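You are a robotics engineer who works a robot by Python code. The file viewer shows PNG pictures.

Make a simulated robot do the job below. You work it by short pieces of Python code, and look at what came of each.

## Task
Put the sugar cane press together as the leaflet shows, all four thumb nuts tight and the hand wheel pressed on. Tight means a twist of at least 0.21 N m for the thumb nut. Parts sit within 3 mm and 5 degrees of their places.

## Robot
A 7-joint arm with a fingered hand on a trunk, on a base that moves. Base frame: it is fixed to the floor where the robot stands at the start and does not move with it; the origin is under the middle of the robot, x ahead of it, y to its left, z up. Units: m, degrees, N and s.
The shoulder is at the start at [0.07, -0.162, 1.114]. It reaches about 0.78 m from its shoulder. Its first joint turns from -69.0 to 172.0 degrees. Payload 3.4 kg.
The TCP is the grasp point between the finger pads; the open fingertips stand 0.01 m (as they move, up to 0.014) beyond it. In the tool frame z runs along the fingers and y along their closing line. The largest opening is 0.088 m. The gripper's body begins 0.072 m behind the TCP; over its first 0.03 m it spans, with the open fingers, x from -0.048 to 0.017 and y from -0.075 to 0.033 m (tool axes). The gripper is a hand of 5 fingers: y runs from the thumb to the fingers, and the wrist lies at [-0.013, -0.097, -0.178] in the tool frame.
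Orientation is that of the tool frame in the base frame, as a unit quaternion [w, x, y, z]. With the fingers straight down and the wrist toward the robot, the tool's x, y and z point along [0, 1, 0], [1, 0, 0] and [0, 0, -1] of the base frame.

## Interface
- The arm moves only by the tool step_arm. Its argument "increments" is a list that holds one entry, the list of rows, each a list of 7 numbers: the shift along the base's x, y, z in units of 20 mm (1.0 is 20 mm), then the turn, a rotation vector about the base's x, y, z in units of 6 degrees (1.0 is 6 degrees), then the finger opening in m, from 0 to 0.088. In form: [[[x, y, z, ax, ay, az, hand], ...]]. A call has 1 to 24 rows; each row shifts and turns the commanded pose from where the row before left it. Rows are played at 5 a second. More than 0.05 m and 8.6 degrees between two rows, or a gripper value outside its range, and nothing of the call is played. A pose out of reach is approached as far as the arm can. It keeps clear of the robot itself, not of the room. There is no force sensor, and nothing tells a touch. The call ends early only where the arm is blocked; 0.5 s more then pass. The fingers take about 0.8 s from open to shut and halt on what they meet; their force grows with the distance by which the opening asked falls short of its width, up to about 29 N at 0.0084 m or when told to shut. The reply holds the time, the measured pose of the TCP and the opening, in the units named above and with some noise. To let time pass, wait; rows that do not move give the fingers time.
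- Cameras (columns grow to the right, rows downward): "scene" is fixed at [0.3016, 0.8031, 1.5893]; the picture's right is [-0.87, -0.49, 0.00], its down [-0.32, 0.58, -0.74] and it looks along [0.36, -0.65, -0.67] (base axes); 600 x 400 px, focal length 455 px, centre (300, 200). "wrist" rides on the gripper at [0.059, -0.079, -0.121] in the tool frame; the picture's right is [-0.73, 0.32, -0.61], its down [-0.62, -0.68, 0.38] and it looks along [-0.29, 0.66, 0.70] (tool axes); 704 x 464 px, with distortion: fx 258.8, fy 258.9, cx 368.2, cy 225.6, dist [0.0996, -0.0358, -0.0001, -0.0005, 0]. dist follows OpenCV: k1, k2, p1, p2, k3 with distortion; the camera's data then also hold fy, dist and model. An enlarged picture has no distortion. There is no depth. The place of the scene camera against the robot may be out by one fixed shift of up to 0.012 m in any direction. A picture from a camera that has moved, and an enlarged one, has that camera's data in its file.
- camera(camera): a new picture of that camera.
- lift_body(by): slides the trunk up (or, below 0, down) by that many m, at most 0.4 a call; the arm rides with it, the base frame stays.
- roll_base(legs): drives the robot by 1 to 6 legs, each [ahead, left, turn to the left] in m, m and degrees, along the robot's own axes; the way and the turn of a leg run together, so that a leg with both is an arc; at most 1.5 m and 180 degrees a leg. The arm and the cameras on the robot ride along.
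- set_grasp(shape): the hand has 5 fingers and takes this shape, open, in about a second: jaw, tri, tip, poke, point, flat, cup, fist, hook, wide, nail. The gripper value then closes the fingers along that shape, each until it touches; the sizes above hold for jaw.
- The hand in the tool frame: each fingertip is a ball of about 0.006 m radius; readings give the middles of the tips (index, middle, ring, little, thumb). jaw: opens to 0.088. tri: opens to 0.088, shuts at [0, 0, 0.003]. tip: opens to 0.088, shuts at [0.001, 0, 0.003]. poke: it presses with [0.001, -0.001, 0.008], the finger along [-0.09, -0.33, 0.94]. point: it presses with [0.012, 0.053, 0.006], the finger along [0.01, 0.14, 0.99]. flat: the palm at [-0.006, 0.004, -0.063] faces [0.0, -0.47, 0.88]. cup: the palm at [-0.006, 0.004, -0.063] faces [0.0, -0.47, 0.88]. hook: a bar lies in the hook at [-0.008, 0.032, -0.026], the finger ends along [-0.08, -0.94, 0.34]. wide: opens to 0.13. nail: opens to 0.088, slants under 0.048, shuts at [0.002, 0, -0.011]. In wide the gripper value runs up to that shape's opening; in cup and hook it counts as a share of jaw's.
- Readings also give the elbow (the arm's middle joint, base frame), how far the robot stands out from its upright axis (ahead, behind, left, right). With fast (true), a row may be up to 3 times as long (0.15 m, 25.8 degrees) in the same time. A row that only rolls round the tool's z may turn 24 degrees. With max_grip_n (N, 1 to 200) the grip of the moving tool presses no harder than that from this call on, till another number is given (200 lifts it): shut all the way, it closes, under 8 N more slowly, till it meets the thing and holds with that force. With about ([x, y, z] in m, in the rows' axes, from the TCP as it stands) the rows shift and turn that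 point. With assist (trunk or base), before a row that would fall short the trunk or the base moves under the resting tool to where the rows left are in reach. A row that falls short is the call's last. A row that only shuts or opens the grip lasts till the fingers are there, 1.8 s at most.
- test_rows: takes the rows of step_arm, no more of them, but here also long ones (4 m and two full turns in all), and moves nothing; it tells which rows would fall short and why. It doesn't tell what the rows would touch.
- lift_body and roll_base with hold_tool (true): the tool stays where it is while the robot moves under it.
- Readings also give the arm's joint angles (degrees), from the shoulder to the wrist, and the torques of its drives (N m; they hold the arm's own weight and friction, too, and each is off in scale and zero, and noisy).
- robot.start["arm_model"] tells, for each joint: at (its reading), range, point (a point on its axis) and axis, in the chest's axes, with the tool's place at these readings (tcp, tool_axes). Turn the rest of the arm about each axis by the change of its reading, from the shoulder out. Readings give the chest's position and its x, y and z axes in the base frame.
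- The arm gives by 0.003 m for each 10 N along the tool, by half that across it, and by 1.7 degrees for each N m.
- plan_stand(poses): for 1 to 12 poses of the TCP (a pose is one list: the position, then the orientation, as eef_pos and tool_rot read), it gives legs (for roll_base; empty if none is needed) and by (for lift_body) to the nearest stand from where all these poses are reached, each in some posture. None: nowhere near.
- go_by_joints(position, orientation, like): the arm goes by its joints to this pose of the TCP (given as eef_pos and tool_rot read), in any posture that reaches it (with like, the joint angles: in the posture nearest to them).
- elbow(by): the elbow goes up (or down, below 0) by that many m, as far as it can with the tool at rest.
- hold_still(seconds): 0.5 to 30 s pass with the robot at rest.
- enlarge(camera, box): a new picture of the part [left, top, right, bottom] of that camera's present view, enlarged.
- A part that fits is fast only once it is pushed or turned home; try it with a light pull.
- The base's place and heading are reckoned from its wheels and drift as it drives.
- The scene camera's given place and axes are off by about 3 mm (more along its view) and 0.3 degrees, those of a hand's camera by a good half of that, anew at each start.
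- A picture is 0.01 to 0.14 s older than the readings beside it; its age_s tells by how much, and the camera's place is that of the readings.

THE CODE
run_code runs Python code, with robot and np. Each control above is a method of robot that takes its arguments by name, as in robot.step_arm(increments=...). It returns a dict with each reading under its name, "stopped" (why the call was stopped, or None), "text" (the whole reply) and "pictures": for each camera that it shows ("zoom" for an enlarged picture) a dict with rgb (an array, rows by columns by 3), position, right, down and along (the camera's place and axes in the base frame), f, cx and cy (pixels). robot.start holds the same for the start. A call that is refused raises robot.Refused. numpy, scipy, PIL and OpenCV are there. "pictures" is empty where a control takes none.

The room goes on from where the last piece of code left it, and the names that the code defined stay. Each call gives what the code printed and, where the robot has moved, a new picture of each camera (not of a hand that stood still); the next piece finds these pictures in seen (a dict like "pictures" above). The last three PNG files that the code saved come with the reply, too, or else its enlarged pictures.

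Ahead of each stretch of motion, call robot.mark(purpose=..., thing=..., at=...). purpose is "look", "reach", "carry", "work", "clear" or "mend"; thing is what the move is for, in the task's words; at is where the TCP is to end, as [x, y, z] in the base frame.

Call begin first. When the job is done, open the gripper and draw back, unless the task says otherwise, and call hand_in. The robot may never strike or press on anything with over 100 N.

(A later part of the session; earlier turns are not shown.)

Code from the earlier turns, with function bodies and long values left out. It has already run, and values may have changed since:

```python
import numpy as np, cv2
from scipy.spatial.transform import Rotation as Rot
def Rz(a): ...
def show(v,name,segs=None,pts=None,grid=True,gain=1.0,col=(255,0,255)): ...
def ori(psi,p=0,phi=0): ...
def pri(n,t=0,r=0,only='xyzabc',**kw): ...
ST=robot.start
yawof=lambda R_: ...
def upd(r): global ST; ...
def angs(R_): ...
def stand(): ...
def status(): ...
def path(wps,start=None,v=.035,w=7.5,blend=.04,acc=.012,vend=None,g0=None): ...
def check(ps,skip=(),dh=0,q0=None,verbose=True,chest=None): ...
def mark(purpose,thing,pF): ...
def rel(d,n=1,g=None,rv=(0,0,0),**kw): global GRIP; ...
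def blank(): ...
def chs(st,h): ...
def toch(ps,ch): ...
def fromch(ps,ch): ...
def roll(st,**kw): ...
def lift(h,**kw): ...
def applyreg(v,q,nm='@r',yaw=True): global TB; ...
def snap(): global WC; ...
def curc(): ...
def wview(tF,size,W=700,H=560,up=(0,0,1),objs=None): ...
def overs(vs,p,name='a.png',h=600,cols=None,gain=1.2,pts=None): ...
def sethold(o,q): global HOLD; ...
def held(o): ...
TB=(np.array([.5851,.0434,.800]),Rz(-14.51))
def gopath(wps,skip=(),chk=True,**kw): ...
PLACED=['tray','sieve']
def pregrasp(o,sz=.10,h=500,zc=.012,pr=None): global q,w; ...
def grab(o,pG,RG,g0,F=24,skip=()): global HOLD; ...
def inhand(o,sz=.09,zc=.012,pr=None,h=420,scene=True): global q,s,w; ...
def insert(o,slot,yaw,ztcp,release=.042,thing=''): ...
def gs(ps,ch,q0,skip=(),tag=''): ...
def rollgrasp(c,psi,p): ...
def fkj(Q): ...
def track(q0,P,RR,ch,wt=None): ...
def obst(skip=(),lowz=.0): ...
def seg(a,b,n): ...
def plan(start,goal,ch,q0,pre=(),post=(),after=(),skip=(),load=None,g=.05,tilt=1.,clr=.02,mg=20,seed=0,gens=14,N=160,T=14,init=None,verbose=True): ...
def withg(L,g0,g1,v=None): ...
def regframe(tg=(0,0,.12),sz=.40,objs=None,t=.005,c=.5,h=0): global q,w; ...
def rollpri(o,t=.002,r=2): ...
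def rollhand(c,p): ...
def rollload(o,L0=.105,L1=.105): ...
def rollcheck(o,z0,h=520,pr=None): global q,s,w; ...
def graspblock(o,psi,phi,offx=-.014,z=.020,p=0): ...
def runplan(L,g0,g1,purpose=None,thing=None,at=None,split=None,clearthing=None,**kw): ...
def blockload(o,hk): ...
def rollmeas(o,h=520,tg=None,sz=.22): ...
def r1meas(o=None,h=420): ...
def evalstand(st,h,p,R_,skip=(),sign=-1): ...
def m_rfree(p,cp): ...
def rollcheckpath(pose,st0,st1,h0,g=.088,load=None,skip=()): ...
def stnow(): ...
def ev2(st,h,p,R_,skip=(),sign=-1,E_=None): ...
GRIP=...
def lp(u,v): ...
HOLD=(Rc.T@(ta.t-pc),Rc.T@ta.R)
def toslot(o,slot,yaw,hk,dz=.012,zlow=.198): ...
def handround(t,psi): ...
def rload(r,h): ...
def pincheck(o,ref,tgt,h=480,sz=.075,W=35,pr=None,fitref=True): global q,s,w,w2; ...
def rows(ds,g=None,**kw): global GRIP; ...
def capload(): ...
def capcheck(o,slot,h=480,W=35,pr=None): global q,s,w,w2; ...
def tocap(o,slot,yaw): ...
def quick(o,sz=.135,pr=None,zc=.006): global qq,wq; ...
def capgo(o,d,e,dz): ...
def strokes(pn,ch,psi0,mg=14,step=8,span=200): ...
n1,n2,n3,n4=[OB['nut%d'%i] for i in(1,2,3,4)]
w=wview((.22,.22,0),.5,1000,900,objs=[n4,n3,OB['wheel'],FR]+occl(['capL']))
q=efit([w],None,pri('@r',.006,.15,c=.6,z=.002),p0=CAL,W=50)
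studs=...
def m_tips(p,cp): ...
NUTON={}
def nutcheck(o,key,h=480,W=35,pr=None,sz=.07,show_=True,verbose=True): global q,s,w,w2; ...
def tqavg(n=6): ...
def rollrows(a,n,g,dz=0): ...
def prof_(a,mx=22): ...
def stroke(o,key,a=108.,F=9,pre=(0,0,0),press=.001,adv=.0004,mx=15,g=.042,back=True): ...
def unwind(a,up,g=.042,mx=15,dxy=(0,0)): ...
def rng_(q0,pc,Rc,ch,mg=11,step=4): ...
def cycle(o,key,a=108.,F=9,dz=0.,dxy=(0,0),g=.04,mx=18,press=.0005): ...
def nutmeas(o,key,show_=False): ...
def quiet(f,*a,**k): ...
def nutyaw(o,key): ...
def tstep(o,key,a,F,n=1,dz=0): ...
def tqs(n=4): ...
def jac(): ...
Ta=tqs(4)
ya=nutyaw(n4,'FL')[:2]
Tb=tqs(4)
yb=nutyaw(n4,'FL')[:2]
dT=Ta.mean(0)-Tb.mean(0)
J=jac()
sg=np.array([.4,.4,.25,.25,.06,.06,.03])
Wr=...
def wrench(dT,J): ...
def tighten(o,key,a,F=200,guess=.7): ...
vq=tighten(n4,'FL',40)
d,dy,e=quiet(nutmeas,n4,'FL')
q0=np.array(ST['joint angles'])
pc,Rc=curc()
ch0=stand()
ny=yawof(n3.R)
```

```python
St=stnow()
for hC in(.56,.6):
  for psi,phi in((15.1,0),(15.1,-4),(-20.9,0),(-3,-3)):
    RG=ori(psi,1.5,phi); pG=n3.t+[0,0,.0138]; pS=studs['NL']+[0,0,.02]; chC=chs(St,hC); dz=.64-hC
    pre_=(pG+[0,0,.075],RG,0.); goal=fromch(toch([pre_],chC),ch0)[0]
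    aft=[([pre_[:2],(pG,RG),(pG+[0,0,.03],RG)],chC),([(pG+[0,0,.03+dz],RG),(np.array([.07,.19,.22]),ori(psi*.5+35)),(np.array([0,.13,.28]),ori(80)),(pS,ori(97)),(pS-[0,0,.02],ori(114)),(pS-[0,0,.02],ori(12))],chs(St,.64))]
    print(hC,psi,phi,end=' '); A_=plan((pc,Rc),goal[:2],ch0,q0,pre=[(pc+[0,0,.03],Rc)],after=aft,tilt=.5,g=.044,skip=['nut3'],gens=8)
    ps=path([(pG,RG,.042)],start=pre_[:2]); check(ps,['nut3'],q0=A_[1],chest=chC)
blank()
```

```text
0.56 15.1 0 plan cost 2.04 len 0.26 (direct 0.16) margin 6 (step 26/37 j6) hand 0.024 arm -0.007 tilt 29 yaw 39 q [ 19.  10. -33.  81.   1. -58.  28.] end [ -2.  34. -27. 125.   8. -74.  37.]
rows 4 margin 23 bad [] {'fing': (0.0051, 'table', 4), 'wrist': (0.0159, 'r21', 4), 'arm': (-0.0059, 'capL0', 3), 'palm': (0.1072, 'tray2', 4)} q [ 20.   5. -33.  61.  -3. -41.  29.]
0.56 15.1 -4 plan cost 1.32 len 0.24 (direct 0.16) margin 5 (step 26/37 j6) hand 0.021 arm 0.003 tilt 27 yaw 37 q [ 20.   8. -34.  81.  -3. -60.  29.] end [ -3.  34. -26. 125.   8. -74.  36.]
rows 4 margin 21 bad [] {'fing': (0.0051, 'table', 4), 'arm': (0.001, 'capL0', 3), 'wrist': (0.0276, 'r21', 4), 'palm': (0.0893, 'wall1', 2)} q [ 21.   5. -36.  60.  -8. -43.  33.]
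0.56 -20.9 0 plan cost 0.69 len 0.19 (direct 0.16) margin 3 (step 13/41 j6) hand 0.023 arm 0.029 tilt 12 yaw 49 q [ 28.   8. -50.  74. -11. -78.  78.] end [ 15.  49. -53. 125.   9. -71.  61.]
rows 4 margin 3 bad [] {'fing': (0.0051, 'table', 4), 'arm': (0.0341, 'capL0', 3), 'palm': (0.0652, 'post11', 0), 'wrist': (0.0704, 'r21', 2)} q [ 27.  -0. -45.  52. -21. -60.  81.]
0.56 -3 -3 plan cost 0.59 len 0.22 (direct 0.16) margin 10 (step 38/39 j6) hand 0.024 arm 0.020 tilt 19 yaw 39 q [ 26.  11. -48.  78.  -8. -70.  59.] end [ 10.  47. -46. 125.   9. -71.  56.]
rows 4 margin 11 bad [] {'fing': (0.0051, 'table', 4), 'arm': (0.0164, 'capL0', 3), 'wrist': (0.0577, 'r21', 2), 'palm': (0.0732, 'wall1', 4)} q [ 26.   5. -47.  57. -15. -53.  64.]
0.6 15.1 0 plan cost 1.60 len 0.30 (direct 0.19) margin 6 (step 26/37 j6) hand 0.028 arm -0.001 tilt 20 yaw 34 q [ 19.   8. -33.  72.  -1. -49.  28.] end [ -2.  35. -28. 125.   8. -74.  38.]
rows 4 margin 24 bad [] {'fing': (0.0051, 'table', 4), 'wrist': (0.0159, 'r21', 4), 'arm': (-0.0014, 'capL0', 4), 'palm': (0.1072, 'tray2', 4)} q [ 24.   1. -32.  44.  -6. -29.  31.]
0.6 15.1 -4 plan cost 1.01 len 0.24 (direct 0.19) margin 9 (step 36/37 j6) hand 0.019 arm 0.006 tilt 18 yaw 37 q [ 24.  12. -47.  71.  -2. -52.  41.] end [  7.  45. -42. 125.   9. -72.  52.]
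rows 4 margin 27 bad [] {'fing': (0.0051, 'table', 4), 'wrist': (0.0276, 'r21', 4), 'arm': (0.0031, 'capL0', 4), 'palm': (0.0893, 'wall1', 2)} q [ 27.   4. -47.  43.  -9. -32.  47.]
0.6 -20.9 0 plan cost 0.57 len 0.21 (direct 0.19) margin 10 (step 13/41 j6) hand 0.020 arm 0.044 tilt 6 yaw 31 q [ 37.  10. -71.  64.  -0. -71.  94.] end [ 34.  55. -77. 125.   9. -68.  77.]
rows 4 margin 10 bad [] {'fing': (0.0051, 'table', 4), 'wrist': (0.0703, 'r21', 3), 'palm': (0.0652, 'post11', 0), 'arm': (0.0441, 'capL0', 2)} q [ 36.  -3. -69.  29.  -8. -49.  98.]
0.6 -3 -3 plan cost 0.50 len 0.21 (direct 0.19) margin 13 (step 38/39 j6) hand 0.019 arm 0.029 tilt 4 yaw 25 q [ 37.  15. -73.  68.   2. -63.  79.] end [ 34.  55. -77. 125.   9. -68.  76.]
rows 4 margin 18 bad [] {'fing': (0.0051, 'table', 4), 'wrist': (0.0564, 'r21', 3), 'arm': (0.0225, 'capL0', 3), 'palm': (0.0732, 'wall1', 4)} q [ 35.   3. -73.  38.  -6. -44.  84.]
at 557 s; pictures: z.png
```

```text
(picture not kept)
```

```python
def gonut(o,key,hC,psi,via,St2=None,clear='thumb nut',up=.03,phi=0,go=True,ps_arr=97):
    global pG,RG
    q0=np.array(ST['joint angles']); pc,Rc=curc(); ch0=stand(); St=St2 or stnow()
    RG=ori(psi,1.,phi); pG=o.t+[0,0,.0138]; pS=studs[key]+[0,0,.02]; chC=chs(St,hC); dz=.64-hC
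    pre_=(pG+[0,0,.075],RG,0.); goal=fromch(toch([pre_],chC),ch0)[0]
    aft=[([pre_[:2],(pG,RG),(pG+[0,0,.03],RG)],chC)]
    if via is not None: aft+=[([(pG+[0,0,.03+dz],RG)]+via+[(pS,ori(ps_arr))],chs(St,.64))]
    A_=plan((pc,Rc),goal[:2],ch0,q0,pre=[(pc+[0,0,up],Rc)],after=aft,tilt=.5,g=.044,skip=[o.n],clr=.022)
    ps=path([(pG,RG,.042)],start=pre_[:2]); check(ps,[o.n],q0=A_[1],chest=chC)
    if St2: rollcheckpath(goal,stnow(),St2,ch0[0][2],g=.044,skip=[o.n])
    if go and runplan(A_[0],GRIP,.044,'reach','thumb nut',pG,split=pc+[0,0,up],clearthing=clear,blend=.02):
        if St2: roll(St2)
        if abs(hC-stand()[0][2])>.01: lift(hC)
        snap(); status(); return True
def prenut(o): pregrasp(o,.06,h=400,zc=.01,pr={**pri('@r',.003,.12,z=.002),**pri(o.n,0,8,'c')}); print('yaw',yawof(o.R))
if gonut(n3,'NL',.6,-11,[(np.array([.07,.19,.22]),ori(30)),(np.array([0,.13,.28]),ori(80))]): prenut(n3)
```

```text
plan cost 0.37 len 0.20 (direct 0.19) margin 16 (step 13/27 j6) hand 0.021 arm 0.033 tilt 4 yaw 16 q [ 40.  15. -78.  67.   5. -65.  91.] end [  74.   57. -112.  104.  109.  -33.  -63.]
rows 4 margin 16 bad [] {'fing': (0.0053, 'table', 4), 'wrist': (0.0595, 'r21', 3), 'palm': (0.0671, 'post11', 2), 'arm': (0.0269, 'capL0', 3)} q [ 37.   3. -78.  37.  -1. -46.  94.]
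           margin  16@13/13 j6 step  6 q4min  67  [ 40.  15. -78.  67.   5. -65.  90.]
t 560.9 tcp [0.085  0.205  0.1233] ang [-11.18   0.8   -0.24] open 0.043 q [40.8, 14.1, -79.3, 66.0, 5.3, -64.6, 91.2] elbow [-0.142  0.011  0.412] chest [-0.439  0.178  0.64 ] 8.0 stopped None
t 561.8 tcp [0.0856 0.204  0.0853] ang [-11.18   0.8   -0.24] open 0.043 q [40.8, 14.4, -79.0, 66.7, 5.3, -65.1, 90.9] elbow [-0.14   0.008  0.371] chest [-0.438  0.178  0.598] 8.0 stopped None
n 501 inl 0.83 @r_x=-0.62(0.39) @r_y=0.16(0.39) @r_z=-1.24(0.33) @r_a=0.08(0.11) @r_b=0.08(0.11) @r_c=-0.00(0.12) nut3_c=0.26(0.25)
reg: tcp moved [-0.8  0.3 -1.4] tilt 0.08 0.08 yaw -0.0
yaw -2.593129709716289
at 562 s; pictures: scene, wrist, a.png
```

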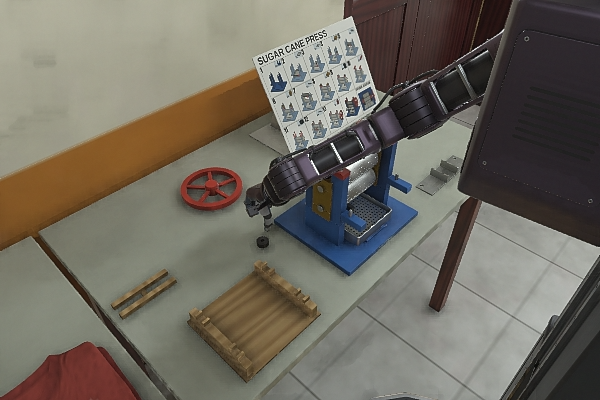

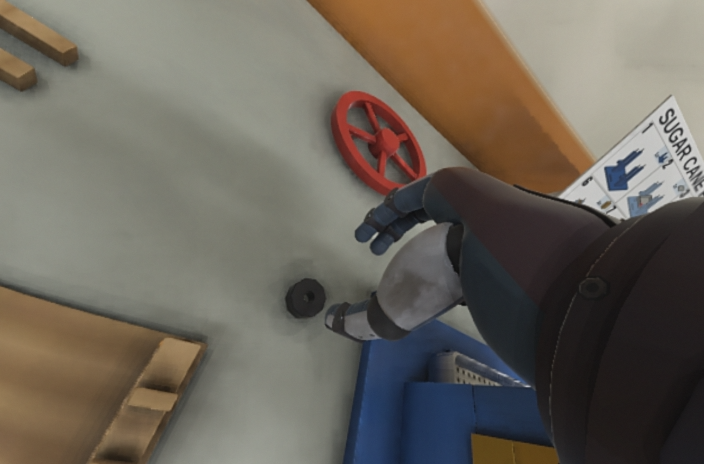

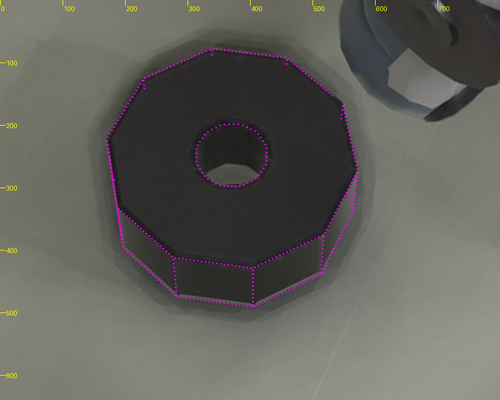

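```python
def picknut(o,key,psi):
    global HOLD
    RG=ori(psi,1.,0); pG=o.t+[0,0,.0138]+ori(psi)[:,1]*.001
    grab(o,pG,RG,.042,F=9); mark('carry','thumb nut',studs[key]+[0,0,.005])
    pc,Rc=curc(); gopath([(pc+[0,0,.03],Rc,0.)],chk=False,v=.016,acc=.008); inhand(o,sz=.06,zc=.01,scene=False,pr=pri(o.n,.0015,1.5,z=.0008,c=5),h=300); print(HOLD[1][:,2]); return np.abs(HOLD[1][:2,2]).max()<.12 and abs(HOLD[0][2]-.0145)<.003
def tostud(o,key,psi=114,lo=6):
    R_=ori(psi); p_=studs[key]+[0,0,.007]-R_@HOLD[0]; top=(p_+[0,0,.022],R_)
    B_=plan(curc(),top,stand(),np.array(ST['joint angles']),post=[(p_,R_)],after=[([(p_-[0,0,.02],R_),(p_-[0,0,.02],ori((psi+lo)/2)),(p_-[0,0,.02],ori(lo))],stand())],skip=[o.n],load=rload(.0148,.0158),tilt=.3,clr=.02,g=.03)
    if runplan(B_[0],0,0,v=.034,w=7,acc=.008,blend=.015): held(o); return nutcheck(o,key,h=420)
if picknut(n3,'NL',-17):
    lift(.642); snap(); held(n3); d=tostud(n3,'NL',psi=118,lo=10)
    pc,Rc=curc(); print(rng_(np.array(ST['joint angles']),pc-[0,0,.02],Rc,stand()))
```

```text
rows 6 margin 16 bad [] {'fing': (0.0053, 'table', 6), 'wrist': (0.0648, 'r21', 3), 'palm': (0.0663, 'post11', 5), 'arm': (0.0343, 'capL0', 4)} q [ 38.   2. -78.  36.  -0. -50.  98.]
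  miss cam [-0.9  2.2  0.7] eef [ 0.1  0.8 -1.1] deg [0.02 0.09 0.17]
open 0.0218 [[0.0073, 0.0147, 0.0041], [-0.007, 0.0175, 0.0032], [-0.0208, -0.0058, -0.0478], [-0.0292, -0.0072, -0.0535], [0.0006, -0.0186, 0.002]]
  miss cam [-1.2 -2.5 -1.5] eef [-0.2 -1.7  0. ] deg [ 0.01  0.03 -0.01]
n 263 inl 0.64 nut3_x=-0.33(0.25) nut3_y=-0.17(0.23) nut3_z=-0.79(0.33) nut3_a=-0.75(0.30) nut3_b=0.35(0.41) nut3_c=-4.18(0.34)
[0.0835 0.1994 0.0277] [-0.77  0.31 -6.79] hold [-0.0022 -0.0002  0.015 ]
[ 0.0142  0.0189 -0.9997]
plan cost 0.52 len 0.28 (direct 0.26) margin 11 (step 24/25 j6) hand 0.019 arm 0.062 tilt 7 yaw 4 q [ 63.  54. -94.  97. 110. -55. -82.] end [ 31.  55. -74. 126.   8. -70.  76.]
           margin  21@0/29 j6 step  9 q4min  52  [ 60.  54. -89.  97. 108. -57. -81.]
t 574.0 tcp [-0.0373  0.0829  0.2586] ang [117.83   0.26   0.2 ] open 0.0195 q [61.2, 53.8, -91.3, 96.8, 109.1, -56.4, -81.7] elbow [-0.141 -0.177  0.543] chest [-0.441  0.175  0.643] 8.0 stopped None
n 1635 inl 0.80 @r_x=-0.21(0.23) @r_y=-0.25(0.31) @r_z=-0.31(0.21) @r_a=-0.04(0.07) @r_b=-0.13(0.05) @r_c=-0.30(0.07) @q_x=0.08(0.24) @q_y=-0.10(0.31) @q_z=0.20(0.31) nut3_x=1.18(0.10) nut3_y=-0.67(0.21) nut3_z=-0.14(0.21) nut3_a=-0.29(0.35) nut3_b=-0.96(0.36) nut3_c=0.81(0.34)
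nut [ 1.93 -2.69  8.6 ] axis [-1.89  0.78] yaw 128.7 tips [[7.8, 14.2, 4.0], [-8.0, 16.1, 2.8], [-0.6, -19.4, 2.9]]
[(20, np.float64(1.4885970836505251), np.float64(56.4)), (-104, np.float64(2.4201174998973833), np.float64(27.490722147424563))]
at 574 s; pictures: scene, wrist, a.png
```

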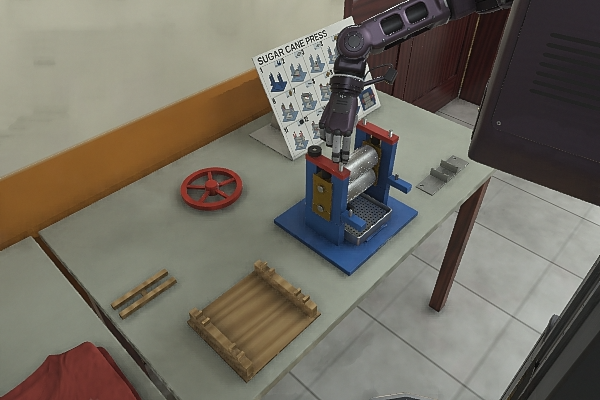

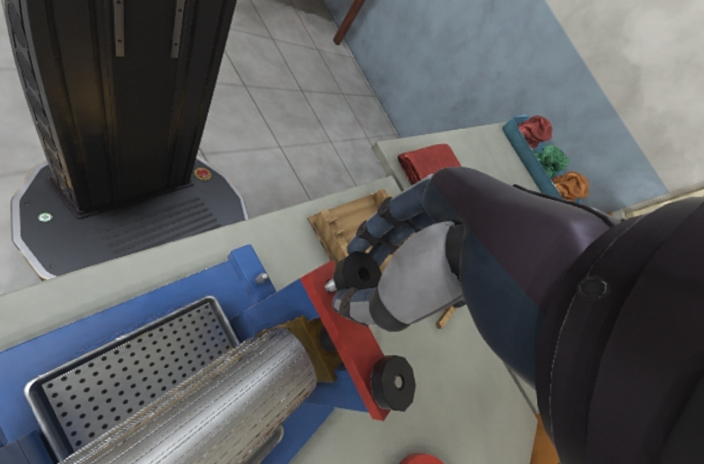

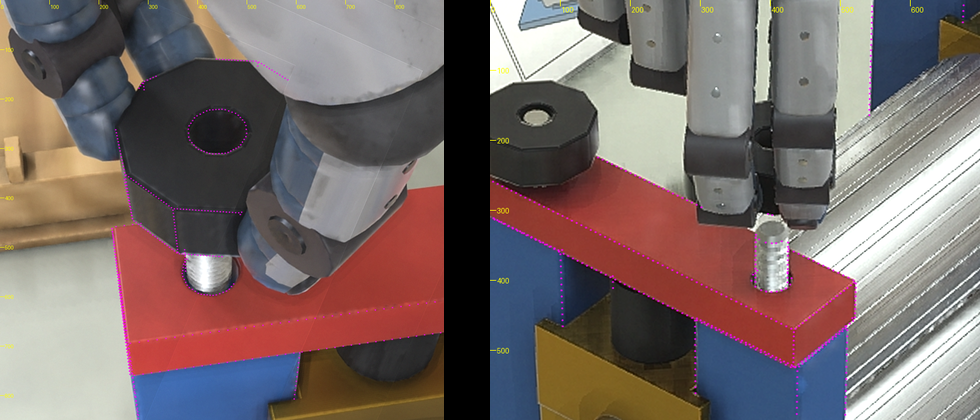

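```python
applyreg(w,q); sethold(n3,q); print(HOLD[0])
rows([(-d[0]/2,-d[1]/2,-(d[2]-.0025)/2)]*2); held(n3); d=nutcheck(n3,'NL',h=420,pr=pri('nut3',.001,1.2,c=3))
```

```text
reg: tcp moved [ 0.6 -0.4 -0.3] tilt -0.04 -0.13 yaw -0.3
[-0.0026 -0.0007  0.0148]
n 1571 inl 0.78 @r_x=-0.54(0.22) @r_y=-0.11(0.31) @r_z=1.61(0.23) @r_a=-0.03(0.08) @r_b=-0.21(0.05) @r_c=0.05(0.08) @q_x=0.07(0.24) @q_y=-0.07(0.31) @q_z=0.20(0.31) nut3_x=-0.16(0.09) nut3_y=0.68(0.20) nut3_z=0.70(0.21) nut3_a=0.56(0.34) nut3_b=-0.04(0.34) nut3_c=1.65(0.30)
nut [1.41 1.54 0.79] axis [-1.88  0.29] yaw 130.1 tips [[7.8, 14.2, 4.0], [-8.0, 16.1, 2.8], [-0.6, -19.4, 2.9]]
at 575 s; pictures: scene, wrist, a.png
```

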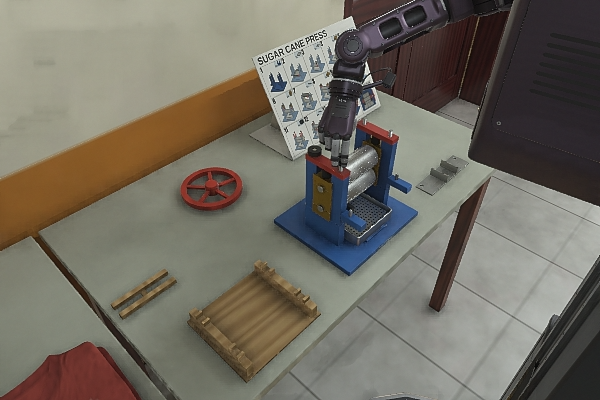

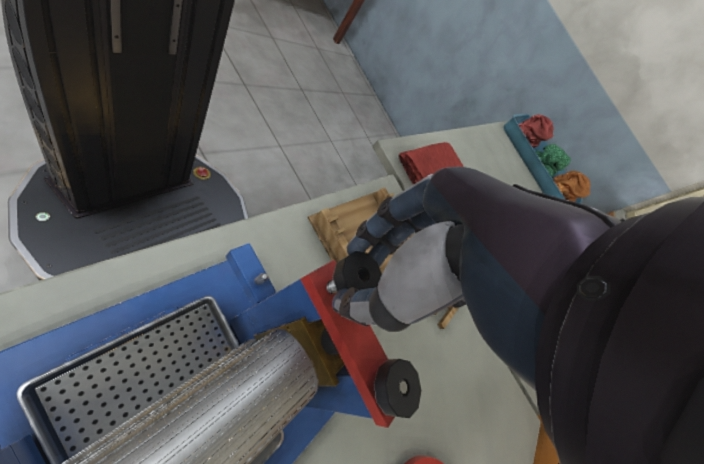

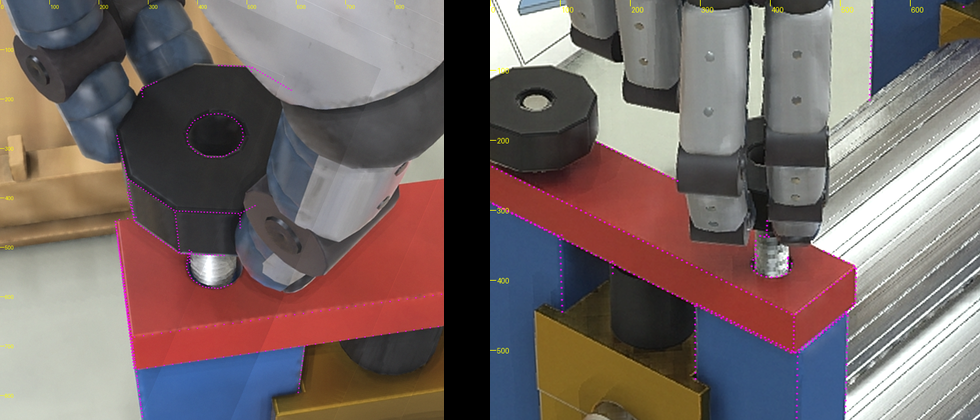

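```python
applyreg(w,q); H1=HOLD; sethold(n3,q); print(HOLD[0]); HOLD=((HOLD[0]+H1[0])/2,HOLD[1])
rows([(-.0015,-.0012,0.0002)]); held(n3); d=nutcheck(n3,'NL',h=420,pr=pri('nut3',.001,1.2,c=3))
def rel_hold(o):
    t,R_=o.pose(q); v=w; g=lambda k:q.get('@r_'+k,0.); cp=v['position']; Rr=Rot.from_rotvec(np.radians([g('a'),g('b'),g('c')])).as_matrix()
    tF=Rr@(v['tcp']-cp)+cp+np.array([g('x'),g('y'),g('z')]); return (Rr@v['RT']).T@(t-tF),tF
print(rel_hold(n3))
```

```text
reg: tcp moved [-0.2 -0.2  1.6] tilt -0.03 -0.21 yaw 0.05
[-0.003   0.      0.0157]
n 1560 inl 0.79 @r_x=-0.79(0.22) @r_y=-0.62(0.31) @r_z=-0.05(0.23) @r_a=-0.09(0.08) @r_b=-0.09(0.05) @r_c=-0.06(0.07) @q_x=0.09(0.24) @q_y=-0.07(0.31) @q_z=0.21(0.31) nut3_x=-0.49(0.10) nut3_y=-0.40(0.22) nut3_z=-0.70(0.23) nut3_a=-0.10(0.34) nut3_b=0.12(0.35) nut3_c=0.13(0.30)
nut [-0.49  0.18  0.98] axis [-1.82  0.19] yaw 130.8 tips [[7.8, 14.2, 4.0], [-8.0, 16.1, 2.8], [-0.6, -19.4, 2.9]]
(array([-0.003 ,  0.0001,  0.0158]), array([-0.0392,  0.0834,  0.2537]))
at 575 s; pictures: scene, wrist, a.png
```

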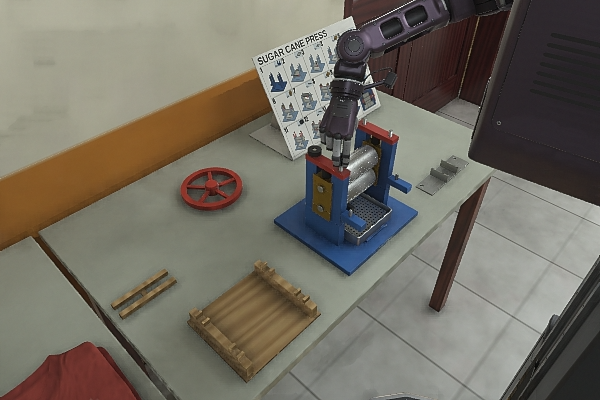

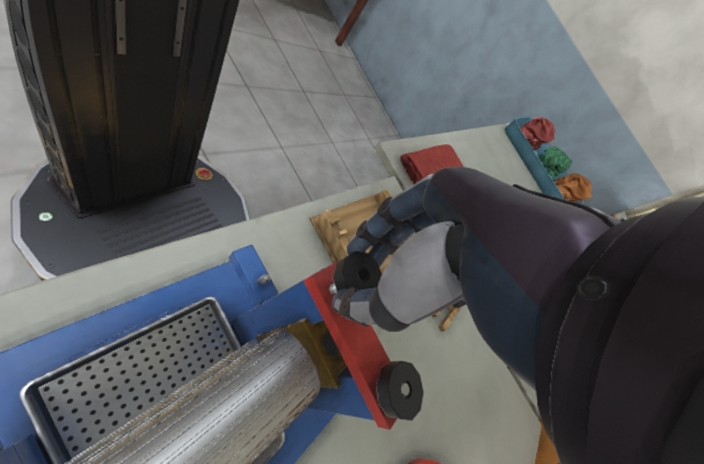

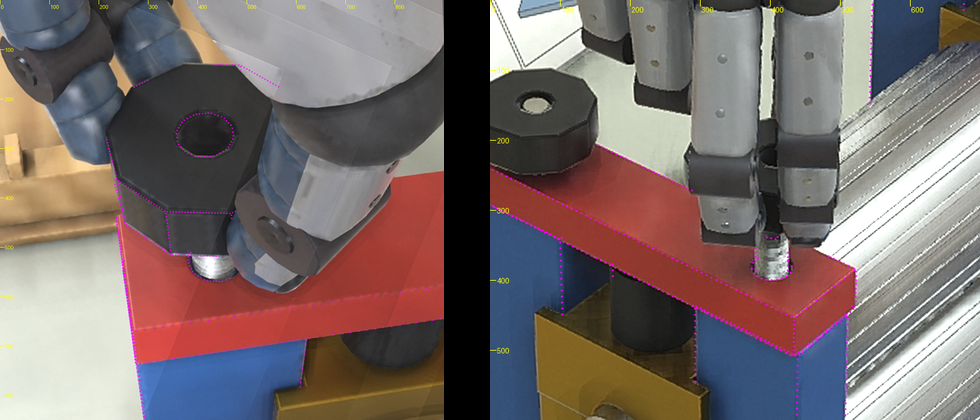

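```python
applyreg(w,q); sethold(n3,q); tq=np.array(ST['joint torques'])
rows([(.0002,0,-.002),(0,0,-.002)]); held(n3); print('F',wrench(np.array(ST['joint torques'])-tq,jac())[0].round(1)); d=nutcheck(n3,'NL',h=300,pr=pri('nut3',.001,1.2,c=3),verbose=False)
if d[2]<-.002:
    applyreg(w,q); sethold(n3,q); a=.0098+d[2]+.0006
    rows([(0,0,-a*.4),(0,0,-a*.4),(0,0,-a*.2)]); held(n3); print('F',wrench(np.array(ST['joint torques'])-tq,jac())[0].round(1)); d=nutcheck(n3,'NL',h=420,pr=pri('nut3',.001,1.2,c=3),verbose=False); print(rel_hold(n3))
```

```text
reg: tcp moved [-0.5 -0.8 -0.2] tilt -0.09 -0.09 yaw -0.06
F [-0.5  0.1  0.  -0.  -0.1 -0.1]
nut [-0.41 -0.05 -1.68] axis [-2.2 -0.3] yaw 130.5 tips [[7.8, 14.2, 4.0], [-8.0, 16.1, 2.8], [-0.6, -19.4, 2.9]]
at 576 s; pictures: scene, wrist, a.png
```

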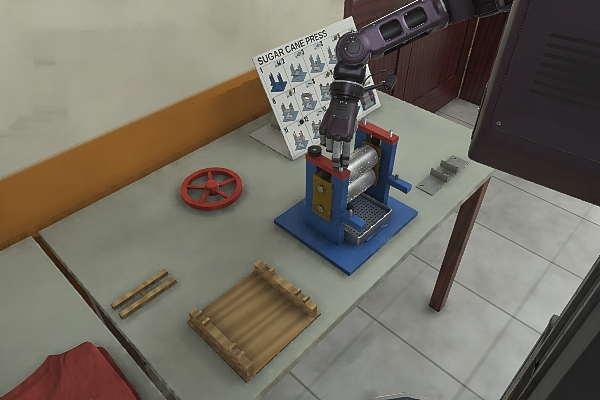

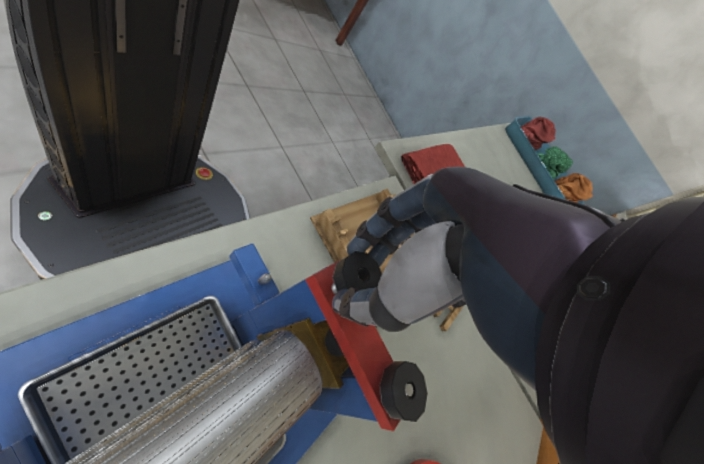

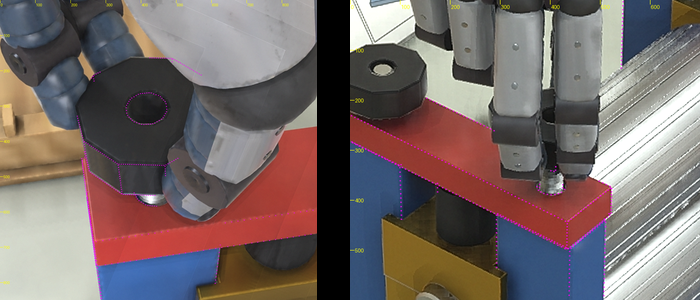

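```python
applyreg(w,q); sethold(n3,q); a=.0098+d[2]+.0006
rows([(0,0,-a*.35),(0,0,-a*.4),(0,0,-a*.25)]); held(n3); print('F',wrench(np.array(ST['joint torques'])-tq,jac())[0].round(1)); d=nutcheck(n3,'NL',h=420,pr=pri('nut3',.001,1.2,c=3),verbose=False); print(rel_hold(n3)); status()
```

```text
reg: tcp moved [-0.1  1.3  0.5] tilt -0.02 -0.09 yaw 0.1
F [-2.  -1.4 -2.  -0.  -0.  -0.1]
nut [ 0.23 -0.33 -9.7 ] axis [-0.69 -0.17] yaw 129.5 tips [[7.8, 14.2, 4.0], [-8.0, 16.1, 2.8], [-0.6, -19.4, 2.9]]
(array([-0.003 , -0.0002,  0.0148]), array([-0.0386,  0.0832,  0.242 ]))
t 577.3 tcp [-0.0409  0.0848  0.2417] ang [117.97   0.34  -0.04] open 0.0194 q [60.6, 52.5, -93.6, 94.8, 109.8, -54.2, -84.2] elbow [-0.136 -0.168  0.54 ] chest [-0.44   0.179  0.644] 7.8 stopped None
at 577 s; pictures: scene, wrist, a.png
```

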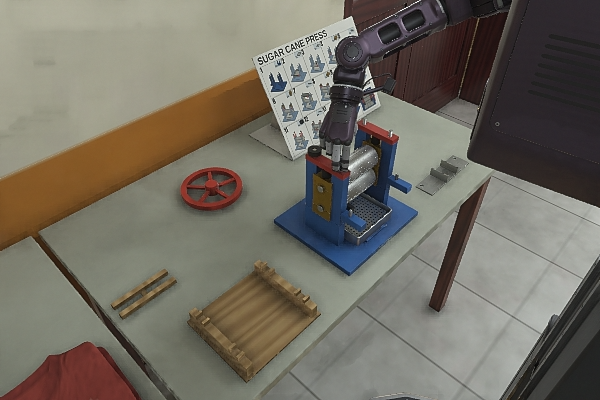

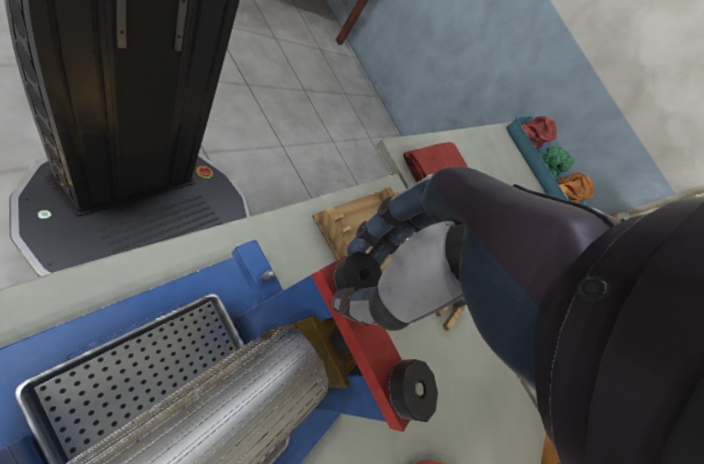

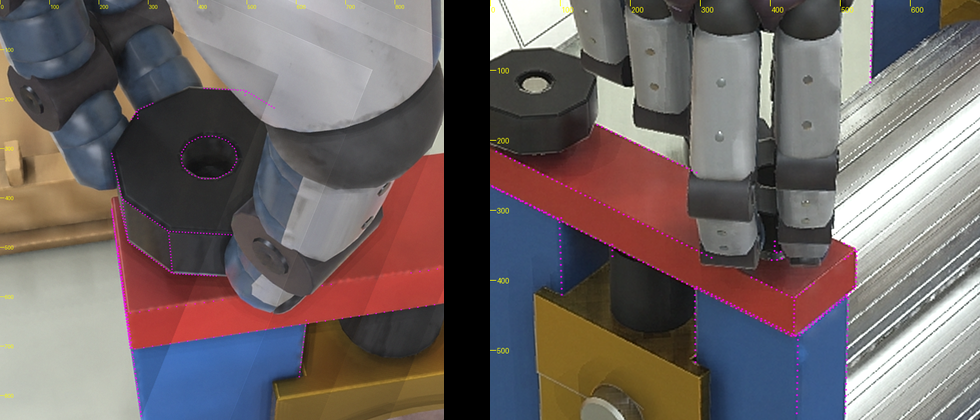

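```python
def firststroke(o,key,lo,hi):
    global d,e
    applyreg(w,q); sethold(o,q); mark('work','thumb nut',studs[key]+[0,0,-.001]); pc,Rc=curc(); a=angs(Rc)[0]-lo; z=d[2]
    ab=TB[1]@(Rc@(HOLD[0]*[1,1,0])); p=prof_(a,8.4)
    r=upd(robot.step_arm(increments=[[[0,0,-.0008/.02/len(p),0,0,-float(x)/6,0.] for x in p]],about=[float(x) for x in ab])); snap()
    if r['stopped']: print('STOPPED',r['text'][:300]); return False
    o.R=Rz(yawof(o.pose(q)[1])-a); o.t=studs[key]+[0,0,z-.0003]; NUTON[key]=o.n
    off=Rz(-a)@Rc@(HOLD[0]*[1,1,0]); dz=(.0122-HOLD[0][2])+.0012; A=hi-lo; n=int(np.ceil((A-16)/18))
    rows([(0,0,0,0,0,0,.041),(off[0],off[1],dz,0,0,8.,.041)]+[(0,0,0,0,0,(A-16)/n,.041)]*n+[(0,0,0,0,0,8.,.041)])
    d,dy,e=quiet(nutmeas,o,key,show_=True); return True
firststroke(n3,'NL',16,134)
```

```text
reg: tcp moved [ 0.1 -1.  -0. ] tilt -0.05 -0.03 yaw -0.13
   t 583.6 slip 1.0 z -9.91 tcp [ 0.  -0.2  1.6] [134.01   0.04   0.07] [64.3, 46.9, -97.8, 88.2, 113.2, -62.9, -98.6]
at 584 s; pictures: scene, wrist, a.png
```

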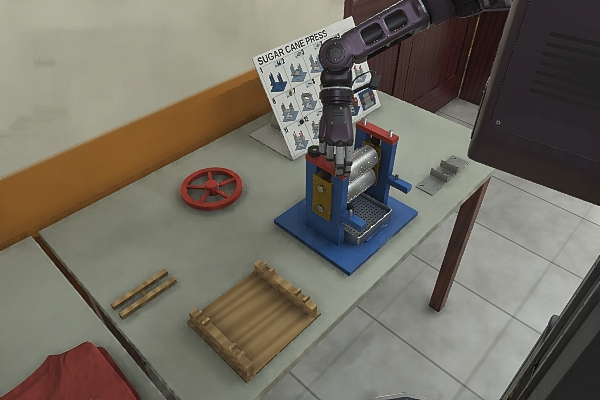

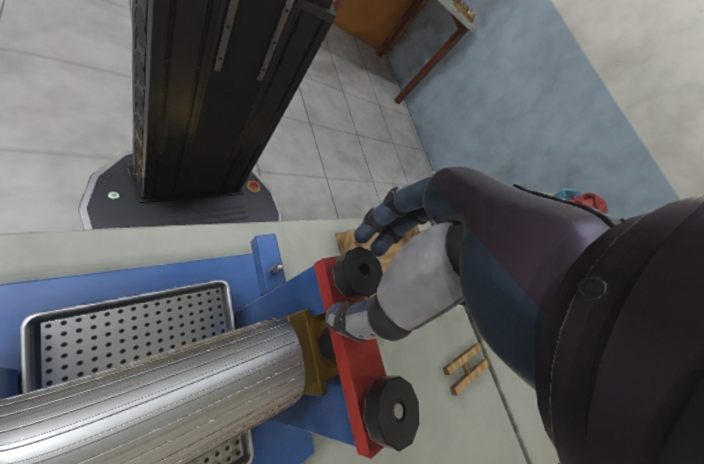

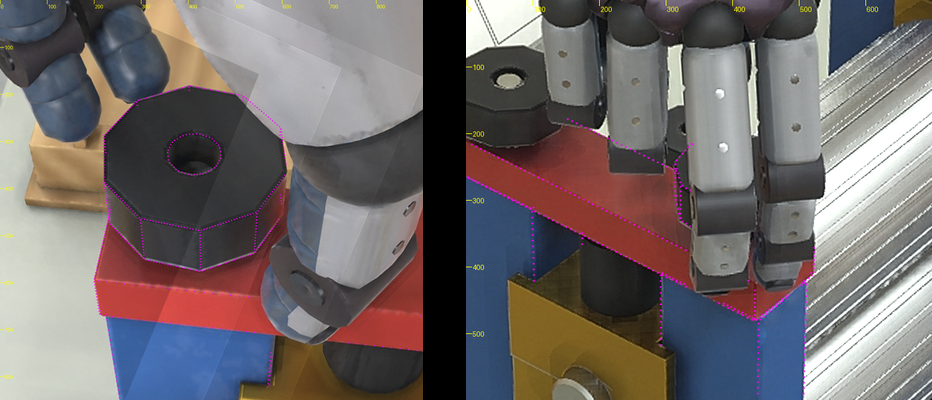

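```python
def rundown(o,key,a,nmax=14,zstop=-.01395,q3min=-112):
    global d,e
    for i in range(nmax):
        zt=max(d[2]+.012,-.0003); cycle(o,key,a=a,dz=float(np.clip(zt-.0003-e[2],-.001,.001))*.6,dxy=-np.clip(e[:2]-[.0005,.0003],-.002,.002)*.3)
        z0=d[2]; d,dy,e=quiet(nutmeas,o,key,show_=True)
        if ST['stopped'] or ST['joint angles'][2]<q3min or d[2]<zstop or np.abs(e[:2]).max()>.004: break
rundown(n3,'NL',118,nmax=5)
```

```text
t 589.7 slip 3.7 z -10.38 tcp [-0.4 -0.3  1.4] [134.01   0.08   0.06] [63.5, 47.2, -96.2, 88.7, 112.3, -63.7, -98.0]
   t 595.1 slip 6.5 z -10.73 tcp [0.2 1.2 1.5] [134.02   0.43  -0.05] [62.3, 46.9, -94.4, 88.2, 111.7, -64.6, -98.0]
   t 601.0 slip 6.1 z -11.11 tcp [0.5 1.2 1.6] [133.9    0.16  -0.2 ] [63.4, 47.1, -96.0, 88.5, 112.4, -63.5, -98.2]
   t 606.4 slip 6.0 z -11.49 tcp [ 0.7 -0.   0.3] [133.8    0.19  -0.15] [62.5, 47.0, -95.0, 88.1, 111.8, -64.0, -98.2]
   t 611.9 slip 9.8 z -11.85 tcp [0.7 0.9 1.4] [133.54   0.2   -0.37] [61.5, 47.2, -93.5, 88.3, 111.0, -64.4, -97.9]
at 612 s; pictures: scene, wrist, a.png
```

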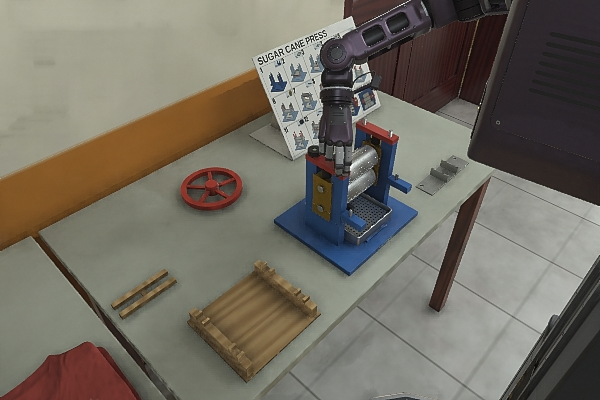

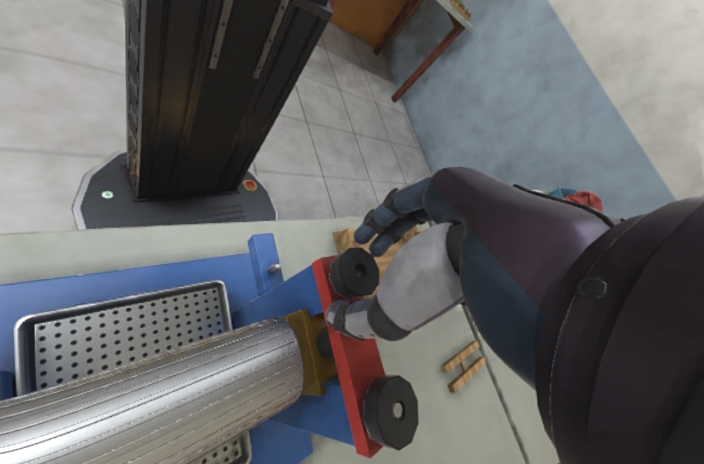

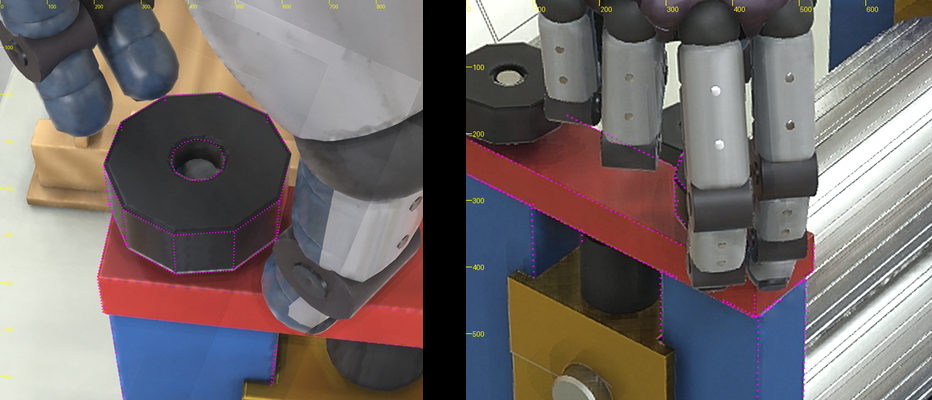

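```python
rundown(n3,'NL',118,nmax=7,zstop=-.0140)
```

```text
t 617.5 slip 2.0 z -12.21 tcp [-0.3  0.2  0.5] [133.8    0.36  -0.19] [61.5, 47.2, -93.3, 88.4, 111.1, -64.9, -97.7]
   t 623.1 slip 4.4 z -12.65 tcp [-0.2 -0.7 -0.3] [133.99   0.48   0.18] [61.3, 46.9, -93.4, 87.7, 111.3, -65.1, -98.2]
   t 629.1 slip 3.5 z -12.95 tcp [ 0.2 -0.3 -0.3] [133.88   0.22  -0.04] [61.1, 47.1, -92.8, 88.1, 110.7, -65.2, -97.6]
   t 635.0 slip 5.7 z -13.46 tcp [ 0.4 -0.2 -0.3] [133.79   0.34  -0.06] [58.4, 47.0, -88.7, 87.9, 108.6, -67.1, -97.1]
   t 640.5 slip 6.8 z -13.80 tcp [ 1.   0.9 -0.7] [134.09   0.56  -0.3 ] [59.4, 46.9, -90.2, 87.6, 109.8, -66.5, -97.9]
   t 646.2 slip 7.1 z -14.14 tcp [ 0.5 -0.1 -1.2] [133.93   0.06   0.18] [58.1, 46.8, -88.2, 87.8, 108.0, -67.5, -96.8]
at 646 s; pictures: scene, wrist, a.png
```

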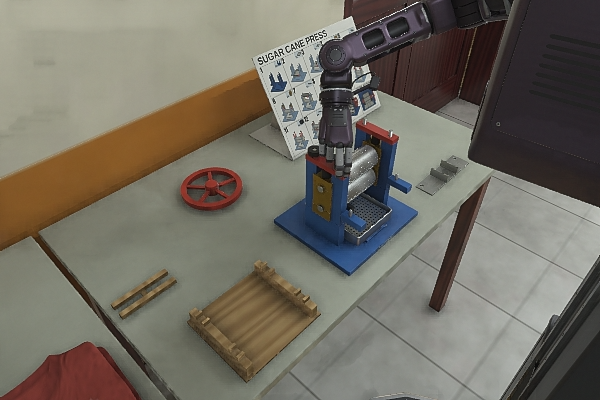

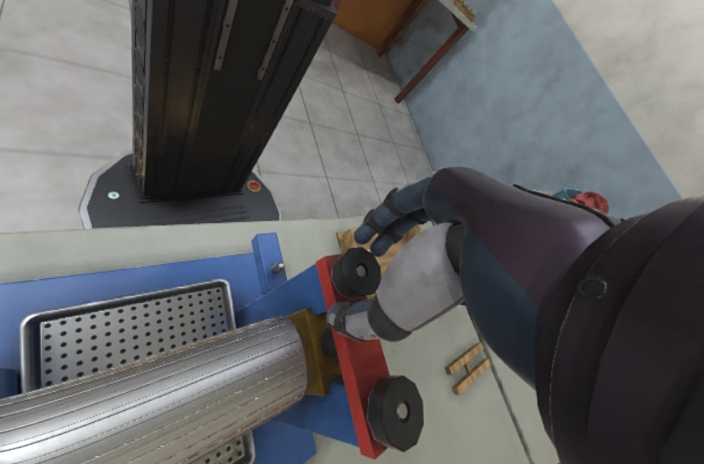

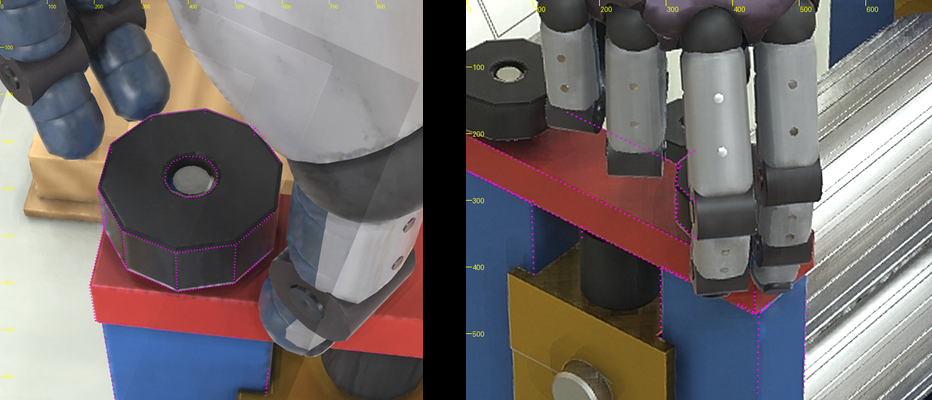

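```python
def tighten(o,key,a,F=200,g=.042):
    n=int(np.ceil((a-14)/13)); p=[8.]+[(a-14)/n]*n+[6.]
    rows([(0,0,0,0,0,0,0.)]+[(0,0,0,0,0,-x,0.) for x in p],max_grip_n=F); Ta=np.array(ST['joint torques']); tp=np.array(ST['fingertips'])[[0,1,4]]*1000
    a_=wview(o.t+[0,0,.008],.07,600,560); show(a_,'b.png')
    rel([0,0,0],1,g=g); Tb=np.array(ST['joint torques']); J=jac(); snap(); W_,res=wrench(Ta-Tb,J)
    print('wrench',W_.round(3),'res',res.round(2),'tips',tp.round(1).tolist()); o.R=Rz(-a)@o.R
    return -W_[5]
tz=tighten(n3,'NL',116); d,dy,e=quiet(nutmeas,n3,'NL',show_=True)
```

```text
wrench [  0.08  -11.847   5.448  -0.006   0.015  -0.016] res [ 0.07 -0.11  0.1  -0.03  0.02 -0.01 -0.  ] tips [[3.6, 11.9, 3.5], [-3.3, 16.9, 3.3], [-6.8, -17.1, 1.1]]
   t 651.9 slip 5.9 z -14.43 tcp [-0.9  1.1 -0.7] [18.05 -0.1  -0.09] [23.4, 54.0, -64.0, 123.7, 10.7, -63.7, 62.8]
at 652 s; pictures: scene, wrist, b.png, a.png
```

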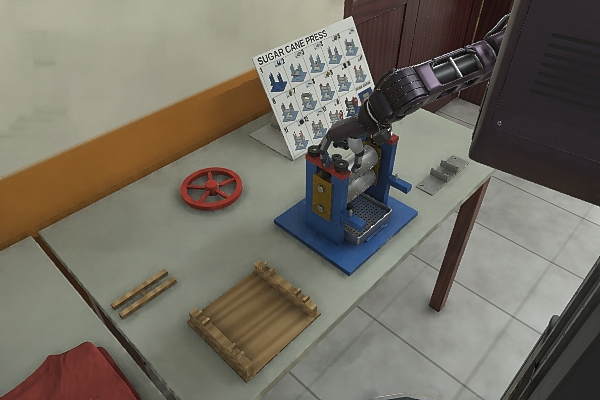

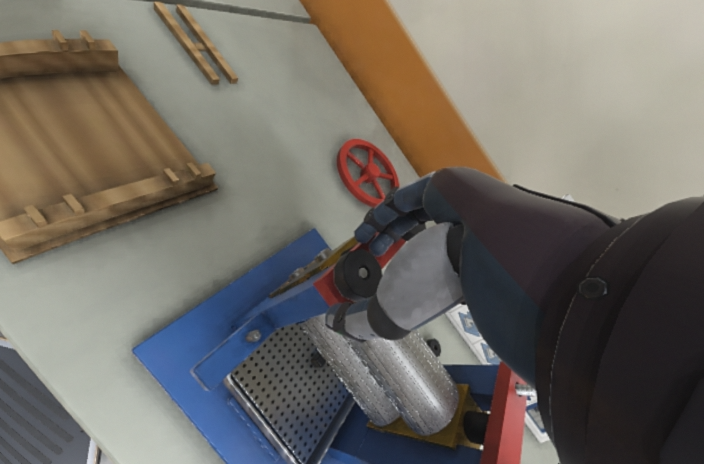

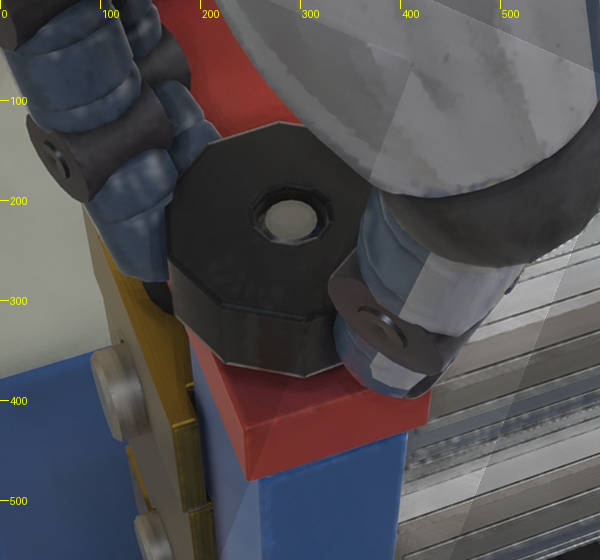

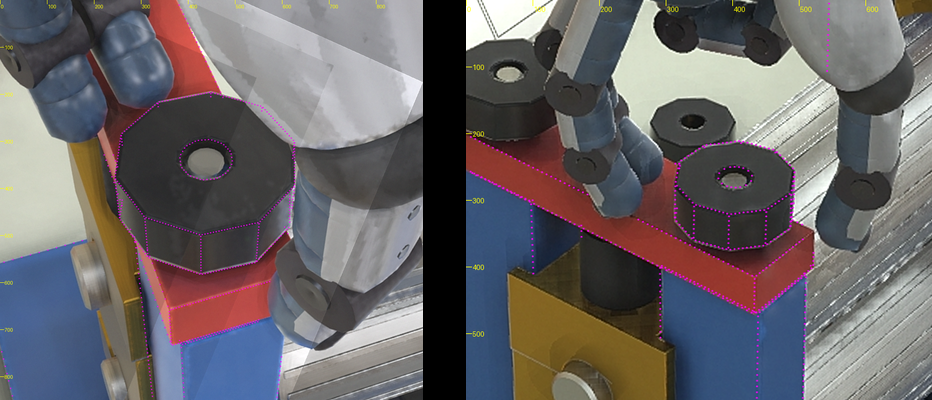

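```python
def back(A,dz=0.,dxy=(0,0),g=.042):
    n=int(np.ceil((A-16)/18)); rows([(0,0,dz,0,0,8.,g)]+[(0,0,0,0,0,(A-16)/n,g)]*n+[(dxy[0],dxy[1],0,0,0,8.,g)])
back(114,dz=.0003); d,dy,e=quiet(nutmeas,n3,'NL')
tz=tighten(n3,'NL',112,F=22); d,dy,e=quiet(nutmeas,n3,'NL',show_=True)
```

```text
t 654.1 slip 0.1 z -14.39 tcp [ 1.6  1.  -0.6] [132.12   0.55  -0.2 ] [59.1, 47.2, -90.1, 87.8, 109.7, -65.2, -96.5]
wrench [-4.674 10.34  -0.598 -0.018  0.009 -0.326] res [-0.23 -0.37  0.24 -0.    0.01 -0.02 -0.  ] tips [[8.0, 16.1, 2.5], [-8.3, 11.9, 2.2], [-5.6, -14.7, 0.9]]
   t 659.0 slip -4.0 z -14.58 tcp [-1.4  0.9 -1.3] [19.94  0.18  0.16] [26.2, 55.5, -67.6, 123.8, 11.1, -61.3, 63.5]
at 659 s; pictures: scene, wrist, b.png, a.png
```

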